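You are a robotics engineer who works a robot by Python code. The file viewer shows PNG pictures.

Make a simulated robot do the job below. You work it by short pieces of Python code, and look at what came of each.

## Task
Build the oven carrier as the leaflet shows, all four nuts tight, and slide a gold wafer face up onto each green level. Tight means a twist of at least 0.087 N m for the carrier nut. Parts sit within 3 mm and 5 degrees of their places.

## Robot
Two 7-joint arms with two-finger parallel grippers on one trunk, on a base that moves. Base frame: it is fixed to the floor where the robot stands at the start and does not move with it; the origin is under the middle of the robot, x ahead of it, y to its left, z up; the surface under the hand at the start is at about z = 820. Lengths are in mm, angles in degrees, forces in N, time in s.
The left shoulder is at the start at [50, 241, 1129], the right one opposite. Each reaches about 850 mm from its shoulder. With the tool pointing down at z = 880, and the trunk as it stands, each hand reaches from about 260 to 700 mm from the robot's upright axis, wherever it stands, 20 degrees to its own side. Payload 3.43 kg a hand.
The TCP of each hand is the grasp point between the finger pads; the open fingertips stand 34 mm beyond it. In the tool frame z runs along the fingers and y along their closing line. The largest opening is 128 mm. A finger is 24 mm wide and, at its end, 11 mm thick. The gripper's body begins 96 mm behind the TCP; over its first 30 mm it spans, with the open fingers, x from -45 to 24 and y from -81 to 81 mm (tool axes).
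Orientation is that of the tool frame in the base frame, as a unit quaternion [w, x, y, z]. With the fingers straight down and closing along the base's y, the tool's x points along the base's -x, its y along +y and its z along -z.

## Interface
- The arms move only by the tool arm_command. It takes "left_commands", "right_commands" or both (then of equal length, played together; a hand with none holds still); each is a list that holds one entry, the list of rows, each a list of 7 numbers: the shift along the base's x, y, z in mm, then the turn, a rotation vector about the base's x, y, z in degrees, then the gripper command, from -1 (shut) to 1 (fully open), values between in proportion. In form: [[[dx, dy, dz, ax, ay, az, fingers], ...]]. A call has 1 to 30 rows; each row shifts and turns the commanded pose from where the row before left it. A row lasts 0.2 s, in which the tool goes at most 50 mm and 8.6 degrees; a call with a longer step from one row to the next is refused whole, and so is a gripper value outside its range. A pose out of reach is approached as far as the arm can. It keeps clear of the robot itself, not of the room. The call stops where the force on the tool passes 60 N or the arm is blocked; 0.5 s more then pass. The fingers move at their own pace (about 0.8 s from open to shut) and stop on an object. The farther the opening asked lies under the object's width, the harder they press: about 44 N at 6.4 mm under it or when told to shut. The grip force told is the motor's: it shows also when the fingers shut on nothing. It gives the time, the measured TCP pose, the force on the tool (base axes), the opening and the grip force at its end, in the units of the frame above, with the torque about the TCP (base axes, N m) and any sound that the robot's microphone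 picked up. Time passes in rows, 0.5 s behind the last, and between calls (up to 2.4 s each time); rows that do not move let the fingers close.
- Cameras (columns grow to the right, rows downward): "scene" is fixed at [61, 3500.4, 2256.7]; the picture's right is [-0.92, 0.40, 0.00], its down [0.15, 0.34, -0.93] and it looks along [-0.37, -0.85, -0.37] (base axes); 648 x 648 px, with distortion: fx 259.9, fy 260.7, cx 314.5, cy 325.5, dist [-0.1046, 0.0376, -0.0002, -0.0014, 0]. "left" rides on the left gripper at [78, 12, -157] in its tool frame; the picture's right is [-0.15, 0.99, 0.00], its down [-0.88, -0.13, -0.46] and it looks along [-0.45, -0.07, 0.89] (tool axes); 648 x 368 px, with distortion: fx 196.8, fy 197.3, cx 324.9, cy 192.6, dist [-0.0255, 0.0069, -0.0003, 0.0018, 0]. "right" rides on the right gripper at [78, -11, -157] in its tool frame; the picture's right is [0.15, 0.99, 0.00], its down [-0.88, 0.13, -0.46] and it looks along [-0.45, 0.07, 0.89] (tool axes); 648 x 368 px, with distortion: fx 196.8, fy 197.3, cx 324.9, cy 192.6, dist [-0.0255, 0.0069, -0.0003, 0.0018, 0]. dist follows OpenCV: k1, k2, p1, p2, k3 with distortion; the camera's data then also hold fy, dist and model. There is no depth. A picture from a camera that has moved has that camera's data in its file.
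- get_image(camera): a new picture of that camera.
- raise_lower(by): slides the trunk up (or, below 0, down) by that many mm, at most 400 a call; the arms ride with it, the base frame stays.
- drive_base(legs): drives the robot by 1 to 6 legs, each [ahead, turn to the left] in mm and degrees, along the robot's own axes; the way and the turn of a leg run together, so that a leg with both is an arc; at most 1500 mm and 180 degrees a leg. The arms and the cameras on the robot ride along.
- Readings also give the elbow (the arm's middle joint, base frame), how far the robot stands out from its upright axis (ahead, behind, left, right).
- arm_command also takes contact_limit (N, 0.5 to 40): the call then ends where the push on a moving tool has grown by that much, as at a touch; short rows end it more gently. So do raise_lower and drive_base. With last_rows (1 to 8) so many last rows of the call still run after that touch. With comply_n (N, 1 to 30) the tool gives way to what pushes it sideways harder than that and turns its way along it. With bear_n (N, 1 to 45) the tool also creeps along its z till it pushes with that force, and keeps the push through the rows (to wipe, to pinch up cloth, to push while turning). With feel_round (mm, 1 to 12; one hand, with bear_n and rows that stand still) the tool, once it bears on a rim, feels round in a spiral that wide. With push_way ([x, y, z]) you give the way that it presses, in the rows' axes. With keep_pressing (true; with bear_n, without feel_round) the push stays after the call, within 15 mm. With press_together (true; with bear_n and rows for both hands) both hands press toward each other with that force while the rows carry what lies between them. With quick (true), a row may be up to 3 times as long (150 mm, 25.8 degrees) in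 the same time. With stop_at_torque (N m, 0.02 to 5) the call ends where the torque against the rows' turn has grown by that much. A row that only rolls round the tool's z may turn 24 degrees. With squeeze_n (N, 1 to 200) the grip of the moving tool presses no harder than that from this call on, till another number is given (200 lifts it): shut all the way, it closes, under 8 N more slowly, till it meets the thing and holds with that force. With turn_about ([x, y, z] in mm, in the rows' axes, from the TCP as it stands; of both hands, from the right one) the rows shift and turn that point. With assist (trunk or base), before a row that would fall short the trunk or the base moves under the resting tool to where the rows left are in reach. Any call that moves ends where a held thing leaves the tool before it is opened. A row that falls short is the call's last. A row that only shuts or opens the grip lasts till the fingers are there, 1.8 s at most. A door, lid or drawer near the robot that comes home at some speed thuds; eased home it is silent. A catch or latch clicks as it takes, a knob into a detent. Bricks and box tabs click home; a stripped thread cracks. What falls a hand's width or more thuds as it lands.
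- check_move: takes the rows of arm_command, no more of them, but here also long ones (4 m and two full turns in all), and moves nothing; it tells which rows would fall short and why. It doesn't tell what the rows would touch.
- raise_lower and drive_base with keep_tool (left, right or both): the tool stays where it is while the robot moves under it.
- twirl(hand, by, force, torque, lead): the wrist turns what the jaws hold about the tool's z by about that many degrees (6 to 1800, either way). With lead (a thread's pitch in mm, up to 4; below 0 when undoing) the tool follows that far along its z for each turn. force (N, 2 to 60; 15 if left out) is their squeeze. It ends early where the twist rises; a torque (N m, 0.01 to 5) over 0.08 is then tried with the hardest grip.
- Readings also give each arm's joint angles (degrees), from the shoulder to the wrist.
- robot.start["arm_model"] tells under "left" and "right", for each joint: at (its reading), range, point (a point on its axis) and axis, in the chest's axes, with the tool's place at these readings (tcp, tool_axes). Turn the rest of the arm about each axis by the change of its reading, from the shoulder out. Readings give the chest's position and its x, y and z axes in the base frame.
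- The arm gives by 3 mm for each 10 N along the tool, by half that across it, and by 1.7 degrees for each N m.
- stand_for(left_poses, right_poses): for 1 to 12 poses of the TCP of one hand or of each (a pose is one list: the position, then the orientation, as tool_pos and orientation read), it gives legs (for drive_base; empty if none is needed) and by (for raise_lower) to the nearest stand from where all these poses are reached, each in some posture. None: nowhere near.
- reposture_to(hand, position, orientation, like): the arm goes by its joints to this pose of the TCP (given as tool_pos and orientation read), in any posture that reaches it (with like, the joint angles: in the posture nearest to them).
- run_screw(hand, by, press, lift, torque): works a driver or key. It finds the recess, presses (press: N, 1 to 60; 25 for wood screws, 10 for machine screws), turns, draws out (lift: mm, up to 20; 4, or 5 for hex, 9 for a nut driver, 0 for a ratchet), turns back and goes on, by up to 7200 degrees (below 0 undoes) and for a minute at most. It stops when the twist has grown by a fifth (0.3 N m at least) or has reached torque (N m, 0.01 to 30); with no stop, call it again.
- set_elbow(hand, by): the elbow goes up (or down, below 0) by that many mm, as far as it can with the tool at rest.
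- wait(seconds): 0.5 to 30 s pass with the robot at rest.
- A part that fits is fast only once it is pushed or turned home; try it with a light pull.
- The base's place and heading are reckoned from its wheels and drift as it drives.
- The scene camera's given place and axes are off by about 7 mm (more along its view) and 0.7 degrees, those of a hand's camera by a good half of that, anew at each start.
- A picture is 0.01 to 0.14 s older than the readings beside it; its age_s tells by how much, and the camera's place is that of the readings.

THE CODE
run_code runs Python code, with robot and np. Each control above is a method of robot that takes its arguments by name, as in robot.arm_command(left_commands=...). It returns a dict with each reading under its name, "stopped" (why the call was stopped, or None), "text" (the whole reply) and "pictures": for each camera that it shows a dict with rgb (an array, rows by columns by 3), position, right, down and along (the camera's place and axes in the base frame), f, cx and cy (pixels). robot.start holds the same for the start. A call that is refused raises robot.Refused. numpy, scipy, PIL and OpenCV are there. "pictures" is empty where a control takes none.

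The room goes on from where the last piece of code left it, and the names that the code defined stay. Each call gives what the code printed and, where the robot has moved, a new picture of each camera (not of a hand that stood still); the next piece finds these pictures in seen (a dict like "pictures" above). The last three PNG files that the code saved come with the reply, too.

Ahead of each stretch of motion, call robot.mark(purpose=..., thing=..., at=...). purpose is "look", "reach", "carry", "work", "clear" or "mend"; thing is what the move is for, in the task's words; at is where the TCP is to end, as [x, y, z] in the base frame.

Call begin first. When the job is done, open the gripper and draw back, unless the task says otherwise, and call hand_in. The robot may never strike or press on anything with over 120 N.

Request:
begin()

```text
The code runs in /workdir/runs/start0.
clock: 0.0
left_tool_pos: [500.6, 126.9, 1130.9]
left_orientation: [0.0, -0.001, 1.0, 0.0]
left_ft_force: [0.1, 0.4, -0.3]
left_moment: [0.04, 0.02, 0.01]
left_opening: 127.9
left_grip_force: 0.0
left_joint angles: [114.5, 21.4, -84.2, 69.8, -72.6, 111.1, -127.1]
left_elbow: [316.3, 334.9, 1252.8]
right_tool_pos: [323.4, -185.3, 1184.3]
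right_orientation: [0.0, 0.0, 1.0, 0.001]
right_ft_force: [0.0, 1.0, -0.4]
right_moment: [-0.02, -0.02, 0.02]
right_opening: 127.9
right_grip_force: 0.0
right_joint angles: [128.2, 42.6, -79.0, 104.8, -49.8, 115.2, -105.5]
right_elbow: [236.3, -435.7, 1279.1]
trunk travel left (down, up): [-300.0, 101.0]
robot x, y, heading: [-0.7, 3.1, 0.1]
stands out: [549.0, 280.0, 402.0, 502.0]
chest position: [-0.5, 0.2, 1128.4]
chest axes: [[1.0, 0.0, 0.0], [0.0, 1.0, 0.0], [0.0, 0.0, 1.0]]
at 0 s; pictures: scene, right, left
```

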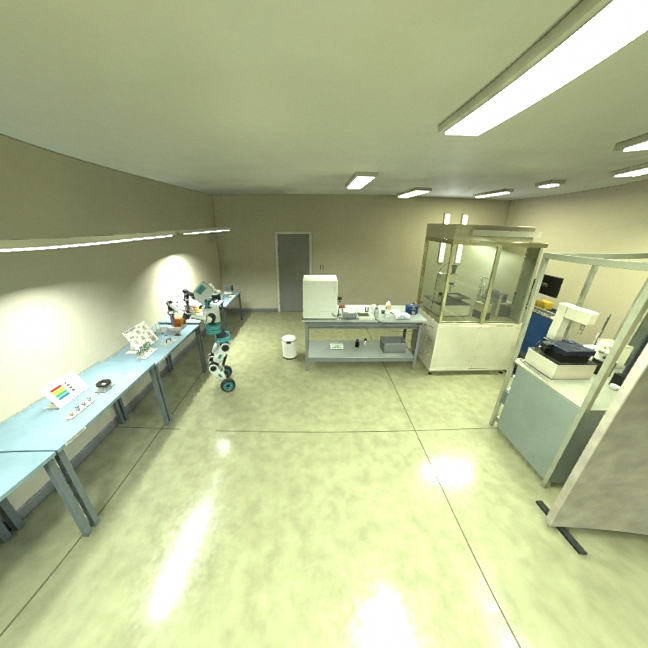

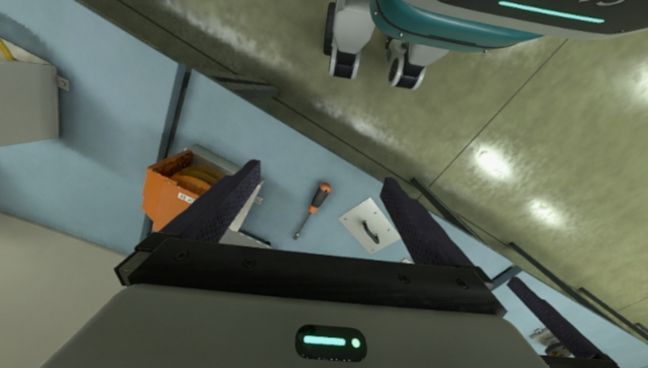

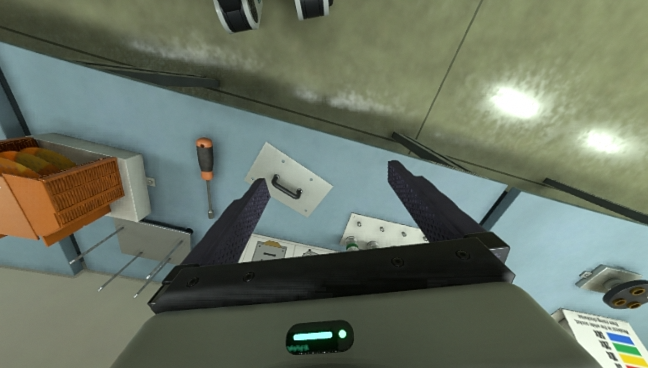

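```python
import cv2, numpy as np, json
from PIL import Image
print({k:(v if k not in('pictures',) else None) for k,v in robot.start.items()})
P=robot.start['pictures']
for c in P:
    print(c,{k:v for k,v in P[c].items() if k!='rgb'})
def up(rgb,name,s=2,box=None,rot=False):
    im=Image.fromarray(np.asarray(rgb).astype(np.uint8))
    if box: im=im.crop(box)
    im=im.resize((int(im.width*s),int(im.height*s)),Image.LANCZOS)
    if rot: im=im.rotate(180)
    im.save(name)
up(P['left']['rgb'],'l.png',2.5,rot=True)
up(P['right']['rgb'],'r.png',2.5,rot=True)
up(P['scene']['rgb'],'s.png',5,box=(20,250,280,450))
```

```text
{'stopped': None, 'text': 'clock: 0.0\nleft_tool_pos: [500.6, 126.9, 1130.9]\nleft_orientation: [0.0, -0.001, 1.0, 0.0]\nleft_ft_force: [0.1, 0.4, -0.3]\nleft_moment: [0.04, 0.02, 0.01]\nleft_opening: 127.9\nleft_grip_force: 0.0\nleft_joint angles: [114.5, 21.4, -84.2, 69.8, -72.6, 111.1, -127.1]\nleft_elbow: [316.3, 334.9, 1252.8]\nright_tool_pos: [323.4, -185.3, 1184.3]\nright_orientation: [0.0, 0.0, 1.0, 0.001]\nright_ft_force: [0.0, 1.0, -0.4]\nright_moment: [-0.02, -0.02, 0.02]\nright_opening: 127.9\nright_grip_force: 0.0\nright_joint angles: [128.2, 42.6, -79.0, 104.8, -49.8, 115.2, -105.5]\nright_elbow: [236.3, -435.7, 1279.1]\ntrunk travel left (down, up): [-300.0, 101.0]\nrobot x, y, heading: [-0.7, 3.1, 0.1]\nstands out: [549.0, 280.0, 402.0, 502.0]\nchest position: [-0.5, 0.2, 1128.4]\nchest axes: [[1.0, 0.0, 0.0], [0.0, 1.0, 0.0], [0.0, 0.0, 1.0]]', 'clock': 0.0, 'left_tool_pos': [500.6, 126.9, 1130.9], 'left_orientation': [0.0, -0.001, 1.0, 0.0], 'left_ft_force': [0.1, 0.4, -0.3], 'left_moment': [0.04, 0.02, 0.01], 'left_opening': 127.9, 'left_grip_force': 0.0, 'left_joint angles': [114.5, 21.4, -84.2, 69.8, -72.6, 111.1, -127.1], 'left_elbow':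 [316.3, 334.9, 1252.8], 'right_tool_pos': [323.4, -185.3, 1184.3], 'right_orientation': [0.0, 0.0, 1.0, 0.001], 'right_ft_force': [0.0, 1.0, -0.4], 'right_moment': [-0.02, -0.02, 0.02], 'right_opening': 127.9, 'right_grip_force': 0.0, 'right_joint angles': [128.2, 42.6, -79.0, 104.8, -49.8, 115.2, -105.5], 'right_elbow': [236.3, -435.7, 1279.1], 'trunk travel left (down, up)': [-300.0, 101.0], 'robot x, y, heading': [-0.7, 3.1, 0.1], 'stands out': [549.0, 280.0, 402.0, 502.0], 'chest position': [-0.5, 0.2, 1128.4], 'chest axes': [[1.0, 0.0, 0.0], [0.0, 1.0, 0.0], [0.0, 0.0, 1.0]], 'pictures': None, 'arm_model': {'left': {'at': [114.47, 21.43, -84.18, 69.82, -72.64, 111.14, -127.09], 'range': [[-66.0, 170.0], [-23.0, 147.0], [-147.0, 147.0], [2.0, 144.0], [-164.0, 164.0], [-115.0, 115.0], [-172.0, 172.0]], 'point': [[50.0, 176.8, 0.0], [50.0, 241.2, 0.0], [128.8, 275.1, 35.9], [318.4, 335.9, 124.4], [386.4, 277.8, 164.6], [501.4, 126.2, 238.2], [501.4, 126.2, 183.2]], 'axis': [[0.0, -1.0, 0.0], [-0.4142, 0.0, 0.9102], [-0.8472, -0.3654, -0.3855], [0.4458, -0.0944, -0.8902], [-0.5635, 0.7431, -0.361], [0.7969, 0.6041, -0.0002], [-0.0001, 0.0004, 1.0]], 'slides': [False, False, False, False, False, False, False], 'tcp': [501.4, 126.1, 2.2], 'tool_axes': [[-1.0, -0.0014, -0.0001], [-0.0014, 1.0, -0.0004], [0.0001, -0.0004, -1.0]]}, 'right': {'at': [128.24, 42.63, -79.0, 104.81, -49.82, 115.16, -105.55], 'range': [[-66.0, 170.0], [-23.0, 147.0], [-147.0, 147.0], [2.0, 144.0], [-164.0, 164.0], [-115.0, 115.0], [-172.0, 172.0]], 'point': [[50.0, -176.7, 0.0], [50.0, -241.1, 0.0], [103.7, -304.1, 42.4], [237.2, -436.7, 152.4], [273.8, -362.4, 205.0], [323.3, -184.7, 292.0], [323.3, -184.6, 237.0]], 'axis': [[0.0, -1.0, 0.0], [0.619, 0.0, -0.7854], [0.5778, -0.6773, 0.4554], [-0.7091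, -0.1404, 0.6909], [0.2429, 0.8714, 0.4263], [-0.9633, 0.2686, -0.0002], [0.0005, 0.0011, -1.0]], 'slides': [False, False, False, False, False, False, False], 'tcp': [323.4, -184.4, 56.0], 'tool_axes': [[-1.0, 0.0006, -0.0005], [0.0006, 1.0, 0.0011], [0.0005, 0.0011, -1.0]]}}}
scene {'position': array([  61. , 3500.4, 2256.7]), 'right': array([-0.9182,  0.3961,  0.    ]), 'down': array([ 0.1461,  0.3386, -0.9295]), 'along': array([-0.3681, -0.8535, -0.3688]), 'f': 259.9, 'cx': 314.5, 'cy': 325.5, 'fy': 260.7, 'dist': array([-0.1046,  0.0376, -0.0002, -0.0014,  0.    ]), 'model': 'radial', 'age_s': 0.025}
right {'position': array([ 245.1, -196.5, 1340.6]), 'right': array([-0.1453,  0.9894,  0.0028]), 'down': array([0.8801, 0.1279, 0.4574]), 'along': array([ 0.4521,  0.069 , -0.8893]), 'f': 196.8, 'cx': 324.9, 'cy': 192.6, 'fy': 197.3, 'dist': array([-0.0255,  0.0069, -0.0003,  0.0018,  0.    ]), 'model': 'radial', 'age_s': 0.044}
left {'position': array([ 422.4,  137.6, 1288.6]), 'right': array([ 1.455e-01,  9.893e-01, -1.000e-04]), 'down': array([ 0.8799, -0.1293,  0.4573]), 'along': array([ 0.4524, -0.0666, -0.8894]), 'f': 196.8, 'cx': 324.9, 'cy': 192.6, 'fy': 197.3, 'dist': array([-0.0255,  0.0069, -0.0003,  0.0018,  0.    ]), 'model': 'radial', 'age_s': 0.025}
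at 0 s; pictures: l.png, r.png, s.png
```

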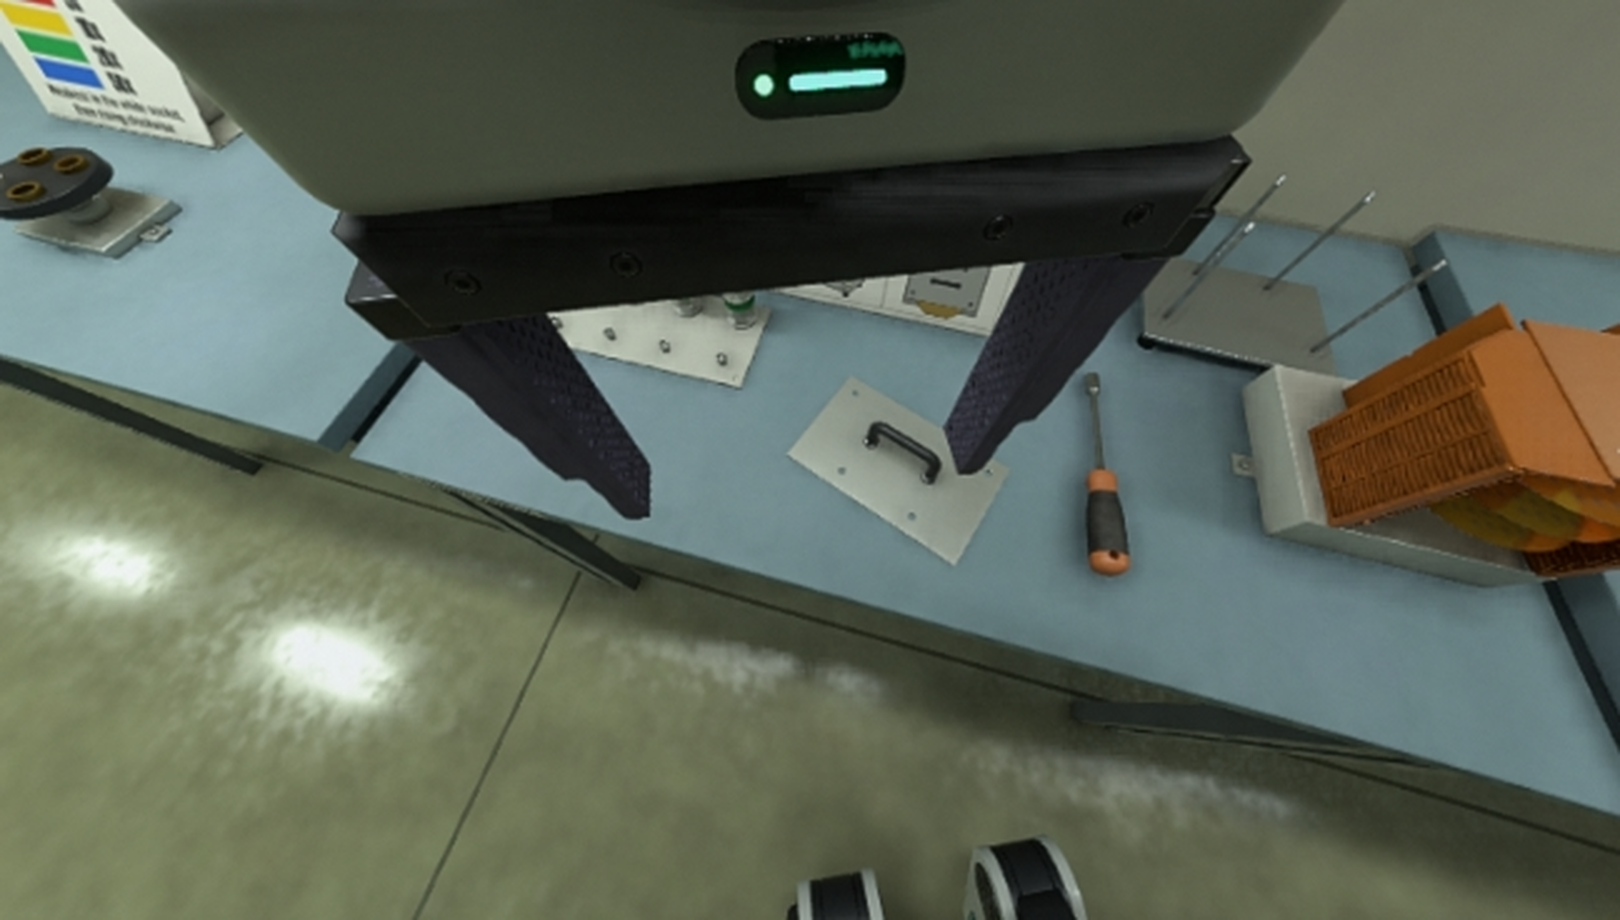

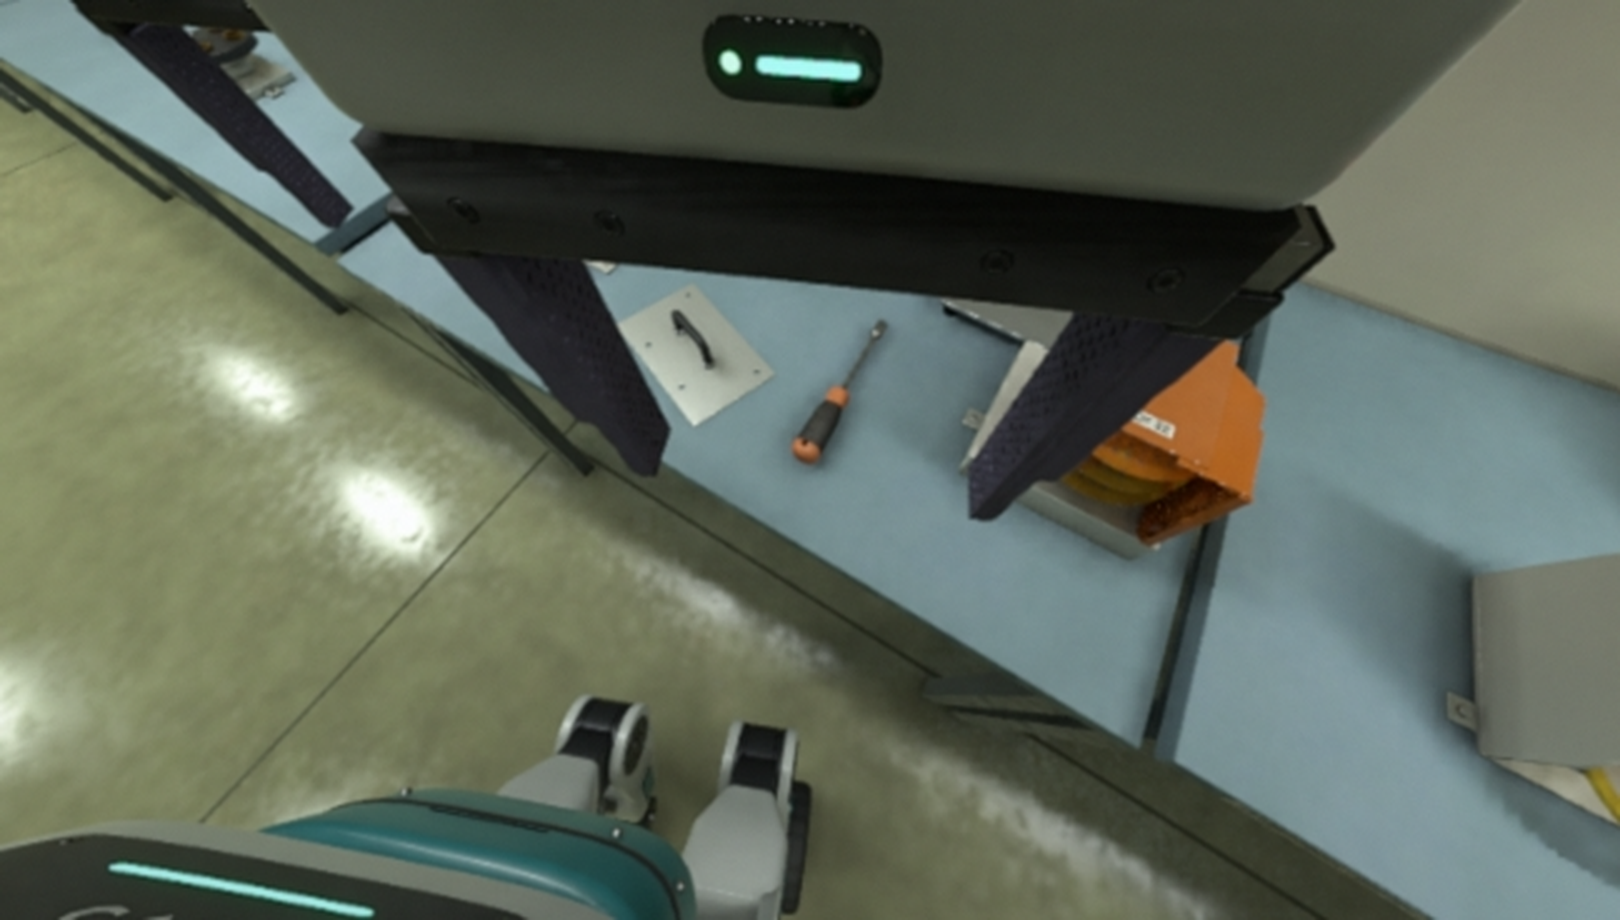

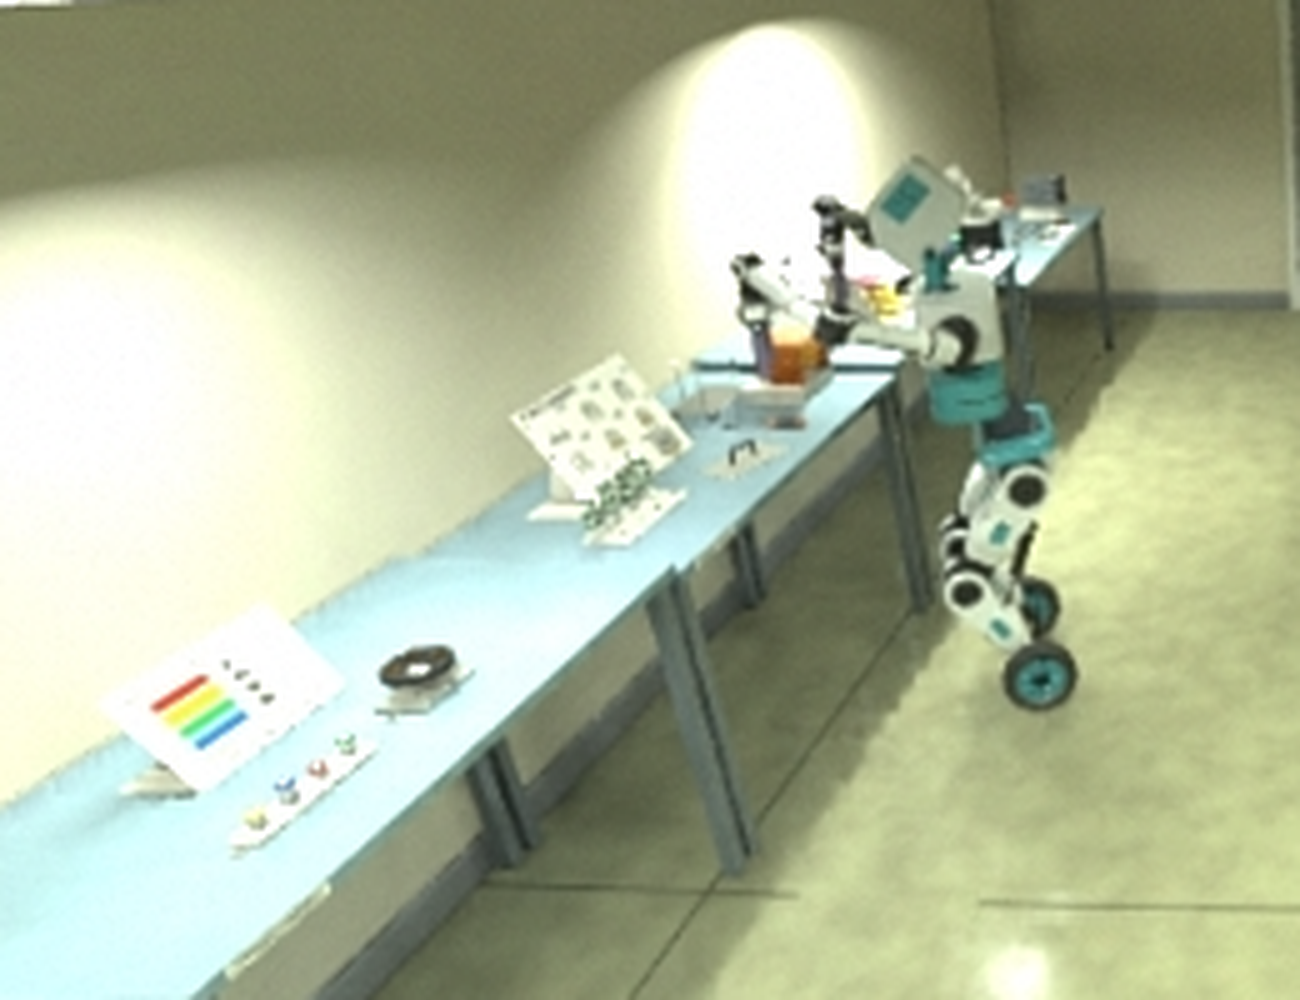

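```python
from scipy.spatial.transform import Rotation as Rot
np.set_printoptions(precision=2,suppress=True,linewidth=160)
def Kof(p): return np.array([[p['f'],0,p['cx']],[0,p['fy'],p['cy']],[0,0,1.]])
def Rc(p): 
    M=np.array([p['right'],p['down'],p['along']],float)
    u,s,vt=np.linalg.svd(M); return u@vt
def proj(p,X):
    X=np.asarray(X,float); sh=X.shape[:-1]
    Xc=(X.reshape(-1,3)-p['position'])@Rc(p).T
    z=np.where(Xc[:,2]>1e-3,Xc[:,2],np.nan)
    x=Xc[:,0]/z;y=Xc[:,1]/z
    k1,k2,p1,p2,k3=p['dist']; r2=x*x+y*y
    rad=1+k1*r2+k2*r2**2+k3*r2**3
    xd=x*rad+2*p1*x*y+p2*(r2+2*x*x); yd=y*rad+p1*(r2+2*y*y)+2*p2*x*y
    return np.stack([p['f']*xd+p['cx'],p['fy']*yd+p['cy']],-1).reshape(sh+(2,))
def ray(p,uv):
    uv=np.asarray(uv,float).reshape(-1,1,2)
    n=cv2.undistortPointsIter(uv,Kof(p),np.array(p['dist'],float),None,None,(3,50,1e-9)).reshape(-1,2)
    d=np.c_[n,np.ones(len(n))]@Rc(p)
    return d/np.linalg.norm(d,axis=1,keepdims=True)
def onz(p,uv,z):
    d=ray(p,uv); o=np.array(p['position'],float)
    r=o+d*((z-o[2])/d[:,2])[:,None]
    return r[0] if len(r)==1 else r
def tri(obs):
    A=np.zeros((3,3));b=np.zeros(3)
    for p,uv in obs:
        d=ray(p,uv)[0];M=np.eye(3)-np.outer(d,d);A+=M;b+=M@p['position']
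    X=np.linalg.solve(A,b)
    return X,[np.round(proj(p,X)-np.array(uv),2) for p,uv in obs]
def ortho(p,z,xr,yr,s=1.0,grid=50):
    xs=np.arange(xr[1],xr[0],-1/s);ys=np.arange(yr[1],yr[0],-1/s)
    X,Y=np.meshgrid(xs,ys,indexing='ij')
    uv=proj(p,np.stack([X,Y,np.full_like(X,z)],-1)).astype(np.float32)
    uv=np.nan_to_num(uv,nan=-10)
    im=cv2.remap(np.asarray(p['rgb']).astype(np.uint8),uv[...,0],uv[...,1],cv2.INTER_CUBIC)
    if grid:
        for x in np.arange(np.ceil(xr[0]/grid)*grid,xr[1],grid):
            r=int(round((xr[1]-x)*s)); cv2.putText(im,str(int(x)),(0,r),0,0.4,(255,255,0),1)
            for y in np.arange(np.ceil(yr[0]/grid)*grid,yr[1],grid):
                c=int(round((yr[1]-y)*s)); cv2.drawMarker(im,(c,r),(255,0,0),0,5)
        for y in np.arange(np.ceil(yr[0]/grid)*grid,yr[1],grid):
            c=int(round((yr[1]-y)*s)); cv2.putText(im,str(int(y)),(c,10),0,0.4,(255,255,0),1)
    return im
def save(im,name): Image.fromarray(im).save(name)
P0=dict(P)
save(ortho(P['left'],820,(100,1100),(-700,700),1,100),'l.png')
save(ortho(P['right'],820,(100,1100),(-700,700),1,100),'r.png')
def ur(u,v,s=2.5): return (647-(u+0.5)/s+0.5,367-(v+0.5)/s+0.5)
for a,b in [((852,377),(693,285)),((955,564),(694,425)),((1092,376),(882,323))]:
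    print(tri([(P['left'],ur(*a)),(P['right'],ur(*b))]))
```

```text
(array([730.05,  39.  , 816.72]), [array([ 0.07, -0.31]), array([-0.1 ,  0.24])])
(array([507.03, -19.09, 817.18]), [array([-0.05,  0.19]), array([ 0.09, -0.13])])
(array([ 687.99, -232.04,  826.87]), [array([-0.13,  0.41]), array([ 0.15, -0.34])])
at 0 s; pictures: l.png, r.png
```

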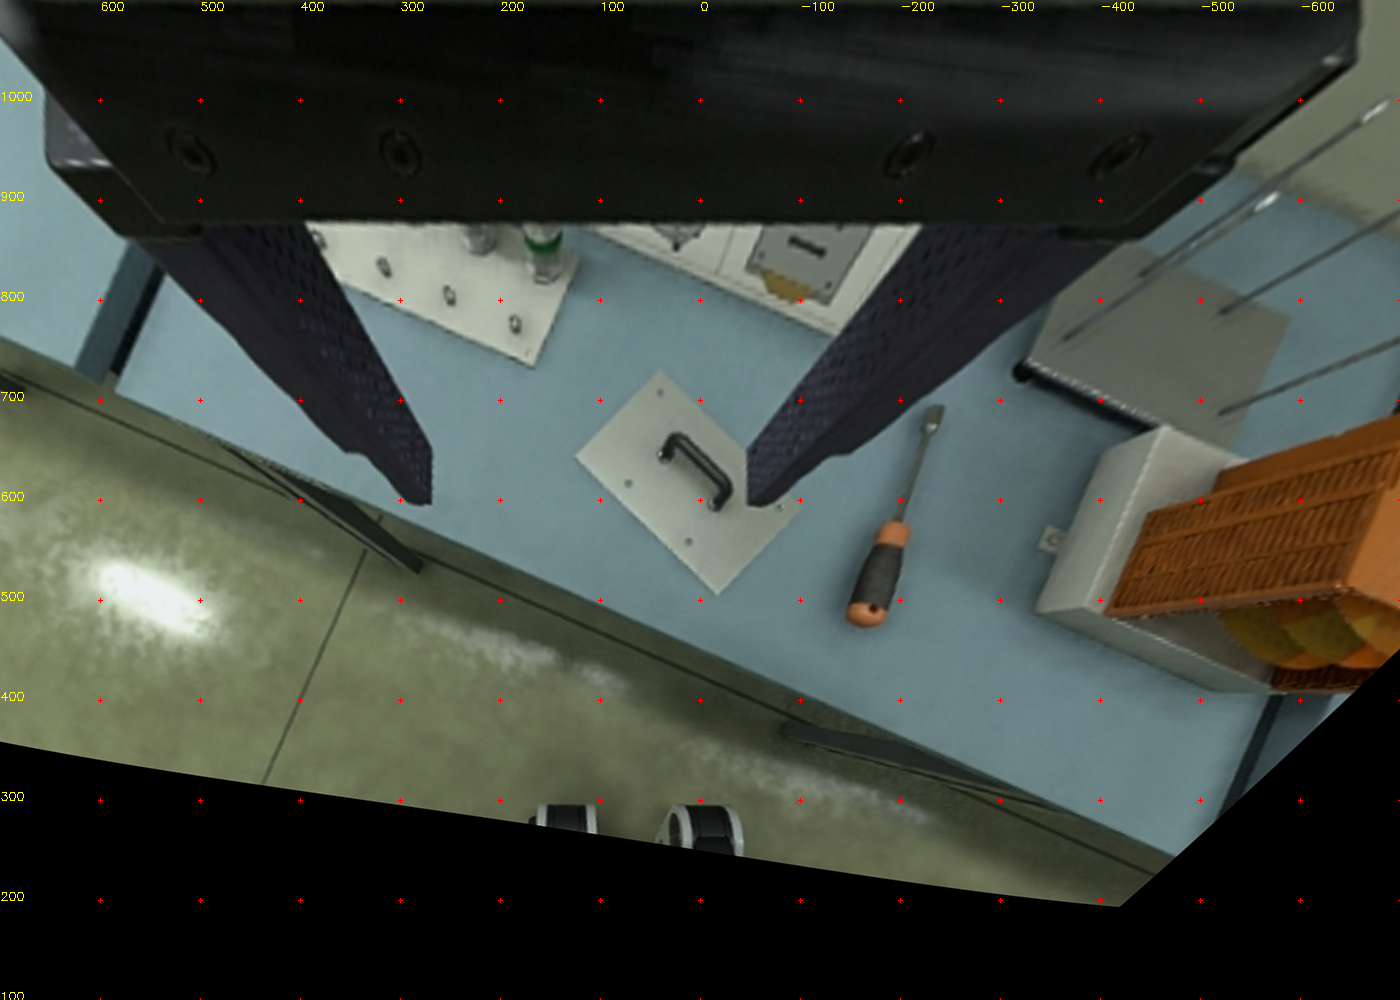

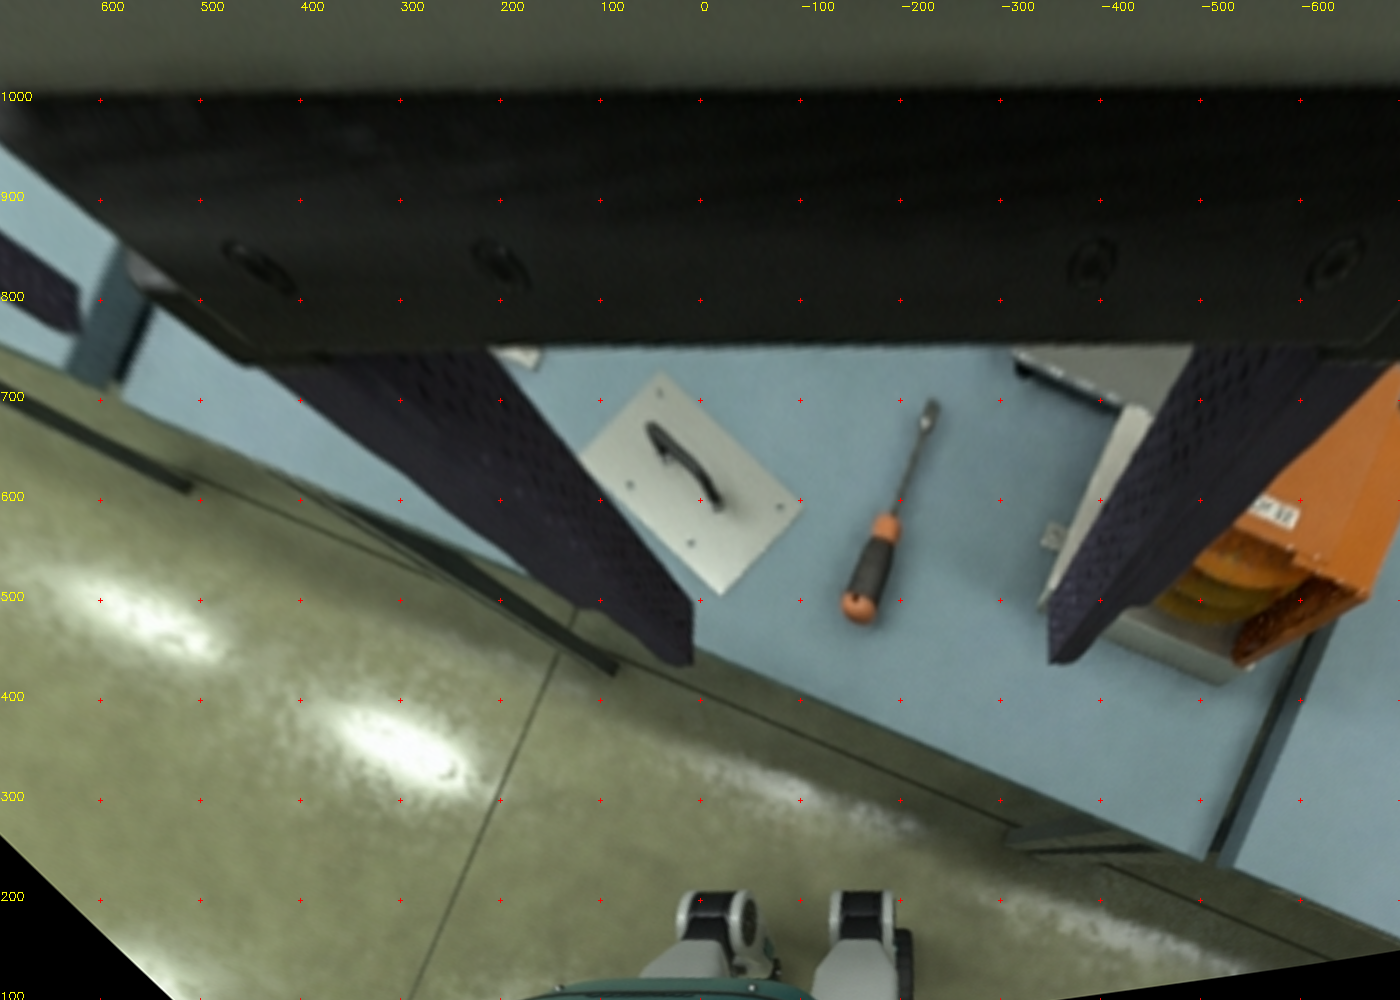

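```python
TH=np.radians(-23.6)
NB=np.array([np.cos(TH),np.sin(TH),0]);VB=np.array([-np.sin(TH),np.cos(TH),0]);ZB=np.array([0,0,1.])
MB=np.array([NB,VB,ZB])
def B(u,v,z): return MB.T@np.array([u,v,z],float)
def toB(X): return np.asarray(X,float)@MB.T
def onplane(p,uv,n,d):
    r=ray(p,uv);o=np.array(p['position'],float)
    X=o+r*((d-o@n)/(r@n))[:,None]
    return X[0] if len(X)==1 else X
def us(u,v): return (20+(u+.5)/5-.5,250+(v+.5)/5-.5)
s=P0['scene']
print('leaf BR',toB(onplane(s,us(692,440),VB,182)),'TR',toB(onplane(s,us(620,355),VB,182)))
for vv in (480,520,560,600): print('TL',vv,toB(onplane(s,us(513,415),VB,vv)))
print('cass top',toB(onplane(s,us(800,335),VB,-170)))
print('tray',toB(onz(s,[us(685,493),us(620,548),us(585,540)],820)))
print('cass corner',tri([(P0['left'],ur(1512,467)),(P0['right'],ur(1120,430))]))
R0=np.diag([-1.,1,-1])
def Rt(yaw=0,pitch=0,roll=0,bench=True):
    y=yaw+(np.degrees(TH) if bench else 0)
    return Rot.from_euler('z',y,degrees=True).as_matrix()@Rot.from_euler('y',-pitch,degrees=True).as_matrix()@R0@Rot.from_euler('z',roll,degrees=True).as_matrix()
def q2R(q): return Rot.from_quat([q[1],q[2],q[3],q[0]]).as_matrix()
def R2q(R):
    q=Rot.from_matrix(R).as_quat(); return [float(q[3]),float(q[0]),float(q[1]),float(q[2])]
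ST=dict(robot.start)
def upd(r):
    global ST
    for k,v in r.items():
        if k!='pictures': ST[k]=v
    return r
def pose(h): return np.array(ST[h+'_tool_pos'],float),q2R(ST[h+'_orientation'])
def status(hs=('left','right')):
    for h in hs:
        p,R=pose(h)
        print(h,'B',toB(p),'z',toB(R[:,2]),'x',toB(R[:,0]),'F',toB(ST[h+'_ft_force']),'M',ST[h+'_moment'],'open',ST[h+'_opening'],'gf',ST[h+'_grip_force'],'q',ST[h+'_joint angles'])
    print('t',ST['clock'],'stopped',ST['stopped'],'base',ST['robot x, y, heading'],'chest',ST['chest position'])
print([m for m in dir(robot) if not m.startswith('_')])
import time
r=robot.check_move(left_commands=[[[0,0,0,0,-40,0,1]]]); print(r)
print(robot.stand_for(right_poses=[list(B(920,-180,1150))+R2q(Rt()),list(B(920,-50,1000))+R2q(Rt()),list(B(820,-50,860))+R2q(Rt())]))
```

```text
leaf BR [757.34 182.   869.1 ] TR [ 901.68  182.   1110.87]
TL 480 [ 999.66  480.   1067.66]
TL 520 [ 965.58  520.   1084.95]
TL 560 [ 931.49  560.   1102.23]
TL 600 [ 897.41  600.   1119.51]
cass top [ 596.22 -170.   1039.52]
tray [[662.76 396.89 820.  ]
 [656.54 682.86 820.  ]
 [767.61 647.42 820.  ]]
cass corner (array([ 495.95, -453.89,  935.69]), [array([-1.13,  1.97]), array([ 1.01, -1.59])])
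['Refused', 'start']
{'stopped': None, 'text': 'every row is in reach', 'every row is in reach': '', 'pictures': {}}
{'stopped': None, 'text': 'legs: [[0.0, -45.0], [212.1, 0.0], [0.0, 105.0]]\nby: 100.0', 'legs': [[0.0, -45.0], [212.1, 0.0], [0.0, 105.0]], 'by': 100.0, 'pictures': {}}
at 0 s; pictures: scene
```

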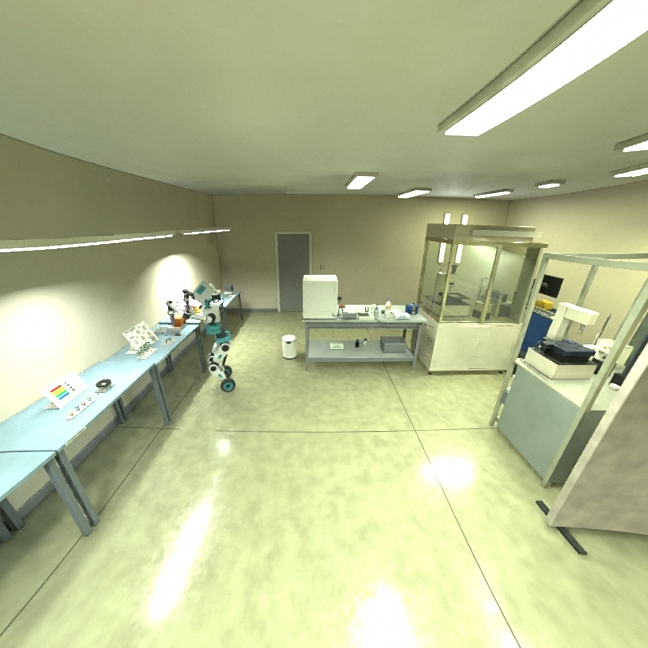

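```python
def smooth(n):
    t=np.linspace(0,1,n+1); return t*t*(3-2*t)*0.6+t*0.4
def rows_to(p0,R0_,p1,R1,g,step=40,astep=7.0,n=None,g0=None):
    rv=Rot.from_matrix(R1@R0_.T).as_rotvec(degrees=True); d=np.array(p1)-p0
    if n is None:
        n=int(max(1,np.ceil(1.3*np.linalg.norm(d)/step),np.ceil(1.3*np.linalg.norm(rv)/astep)))
    s=np.diff(smooth(n)) 
    return [[*map(float,d*k),*map(float,rv*k),float(g)] for k in s]
def path_rows(h,wps,g,step=45,astep=8.0,start=None,blend=0):
    p,R=start if start else pose(h); rows=[]
    for w in wps:
        p1,R1=w[0],w[1]; gg=w[2] if len(w)>2 else g
        rows+=rows_to(p,R,p1,R1,gg,step,astep); p,R=np.array(p1,float),R1
    return rows
def G(mm): return float(np.clip(mm/64.-1,-1,1))
def cmd(h,rows,**kw):
    r=None
    for i in range(0,len(rows),30):
        r=upd(robot.arm_command(**{h+'_commands':[rows[i:i+30]]},**kw))
        if r['stopped']: print('STOPPED',r['stopped']); break
    return r
def chk(h,rows):
    return robot.check_move(**{h+'_commands':[rows[:30]]})['text']
robot.mark(purpose='reach',thing='bench with the carrier parts',at=list(map(float,B(709,171,1131))))
r=upd(robot.drive_base(legs=[[210,-23.6]])); print(r['text']); status()
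PA={c:robot.get_image(camera=c)['pictures'][c] for c in('left','right')}
Rl=Rt(0,48); cam=B(585,370,1130); tgt=cam-Rl@np.array([78,12,-157.])
print(toB(tgt))
rows=path_rows('left',[(tgt,Rl)],1)
print(len(rows),chk('left',rows))
```

```text
clock: 2.1
left_tool_pos: [711.3, -134.7, 1131.6]
left_orientation: [0.0, 0.21, 0.978, 0.0]
left_ft_force: [-0.7, -1.0, 0.1]
left_moment: [-0.02, -0.03, -0.01]
left_opening: 127.9
left_grip_force: 0.1
left_joint angles: [114.5, 21.5, -84.1, 69.9, -72.6, 111.2, -127.0]
left_elbow: [627.7, 130.2, 1253.7]
right_tool_pos: [419.3, -344.0, 1183.7]
right_orientation: [0.001, 0.211, 0.978, 0.0]
right_ft_force: [0.0, 0.0, 0.7]
right_moment: [-0.01, -0.01, 0.0]
right_opening: 127.9
right_grip_force: 0.3
right_joint angles: [128.2, 42.7, -78.9, 104.9, -49.8, 115.2, -105.5]
right_elbow: [238.1, -538.2, 1279.3]
trunk travel left (down, up): [-300.0, 101.0]
robot x, y, heading: [197.9, -44.6, -24.0]
stands out: [548.0, 280.0, 402.0, 502.0]
chest position: [201.2, -42.9, 1129.1]
chest axes: [[0.9112, -0.4119, 0.0002], [0.4119, 0.9112, -0.0001], [-0.0001, 0.0002, 1.0]]
left B [ 705.74  161.33 1131.6 ] z [ 0.  0. -1.] x [-1.    0.01  0.  ] F [-0.24 -1.2   0.1 ] M [-0.02, -0.03, -0.01] open 127.9 gf 0.1 q [114.5, 21.5, -84.1, 69.9, -72.6, 111.2, -127.0]
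right B [ 521.95 -147.36 1183.7 ] z [ 0.  0. -1.] x [-1.    0.01 -0.  ] F [0.  0.  0.7] M [-0.01, -0.01, 0.0] open 127.9 gf 0.3 q [128.2, 42.7, -78.9, 104.9, -49.8, 115.2, -105.5]
t 2.1 stopped None base [197.9, -44.6, -24.0] chest [201.2, -42.9, 1129.1]
[ 753.87  358.   1082.91]
8 every row is in reach
at 2 s; pictures: scene, right, left
```

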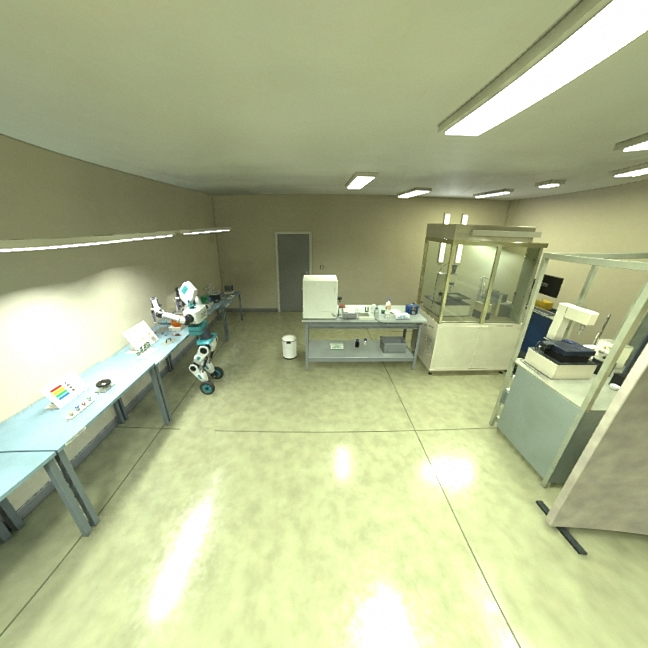

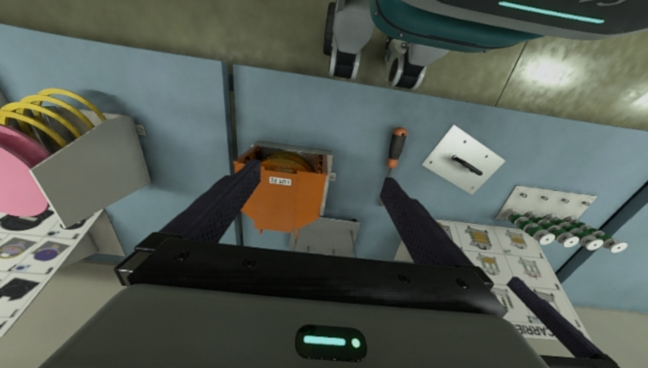

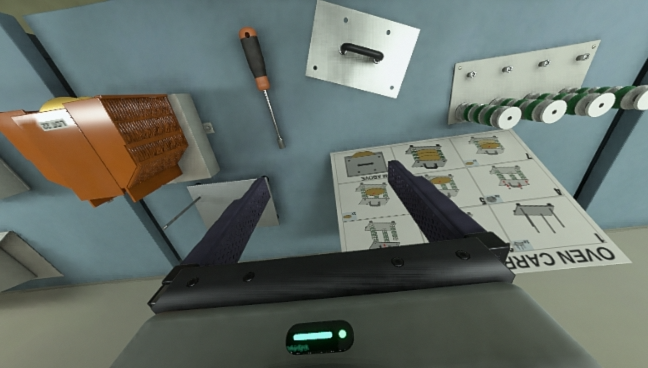

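```python
up(PA['left']['rgb'],'l.png',5,box=(320,20,648,290),rot=True)
up(PA['right']['rgb'],'r.png',5,box=(380,110,648,350),rot=True)
up(PA['left']['rgb'],'l2.png',5,box=(0,20,300,290),rot=True)
for a,b in [((331,152),(394,219.5)),((511,130),(533,228))]:
    X,e=tri([(PA['left'],a),(PA['right'],b)]);print(toB(X),e)
```

```text
[794.76 154.45 754.69] [array([-3.38,  7.56]), array([ 4.4, -4.7])]
[770.11 616.36 794.19] [array([ 3.12, -3.66]), array([-2.85,  1.54])]
at 2 s; pictures: l.png, r.png, l2.png
```

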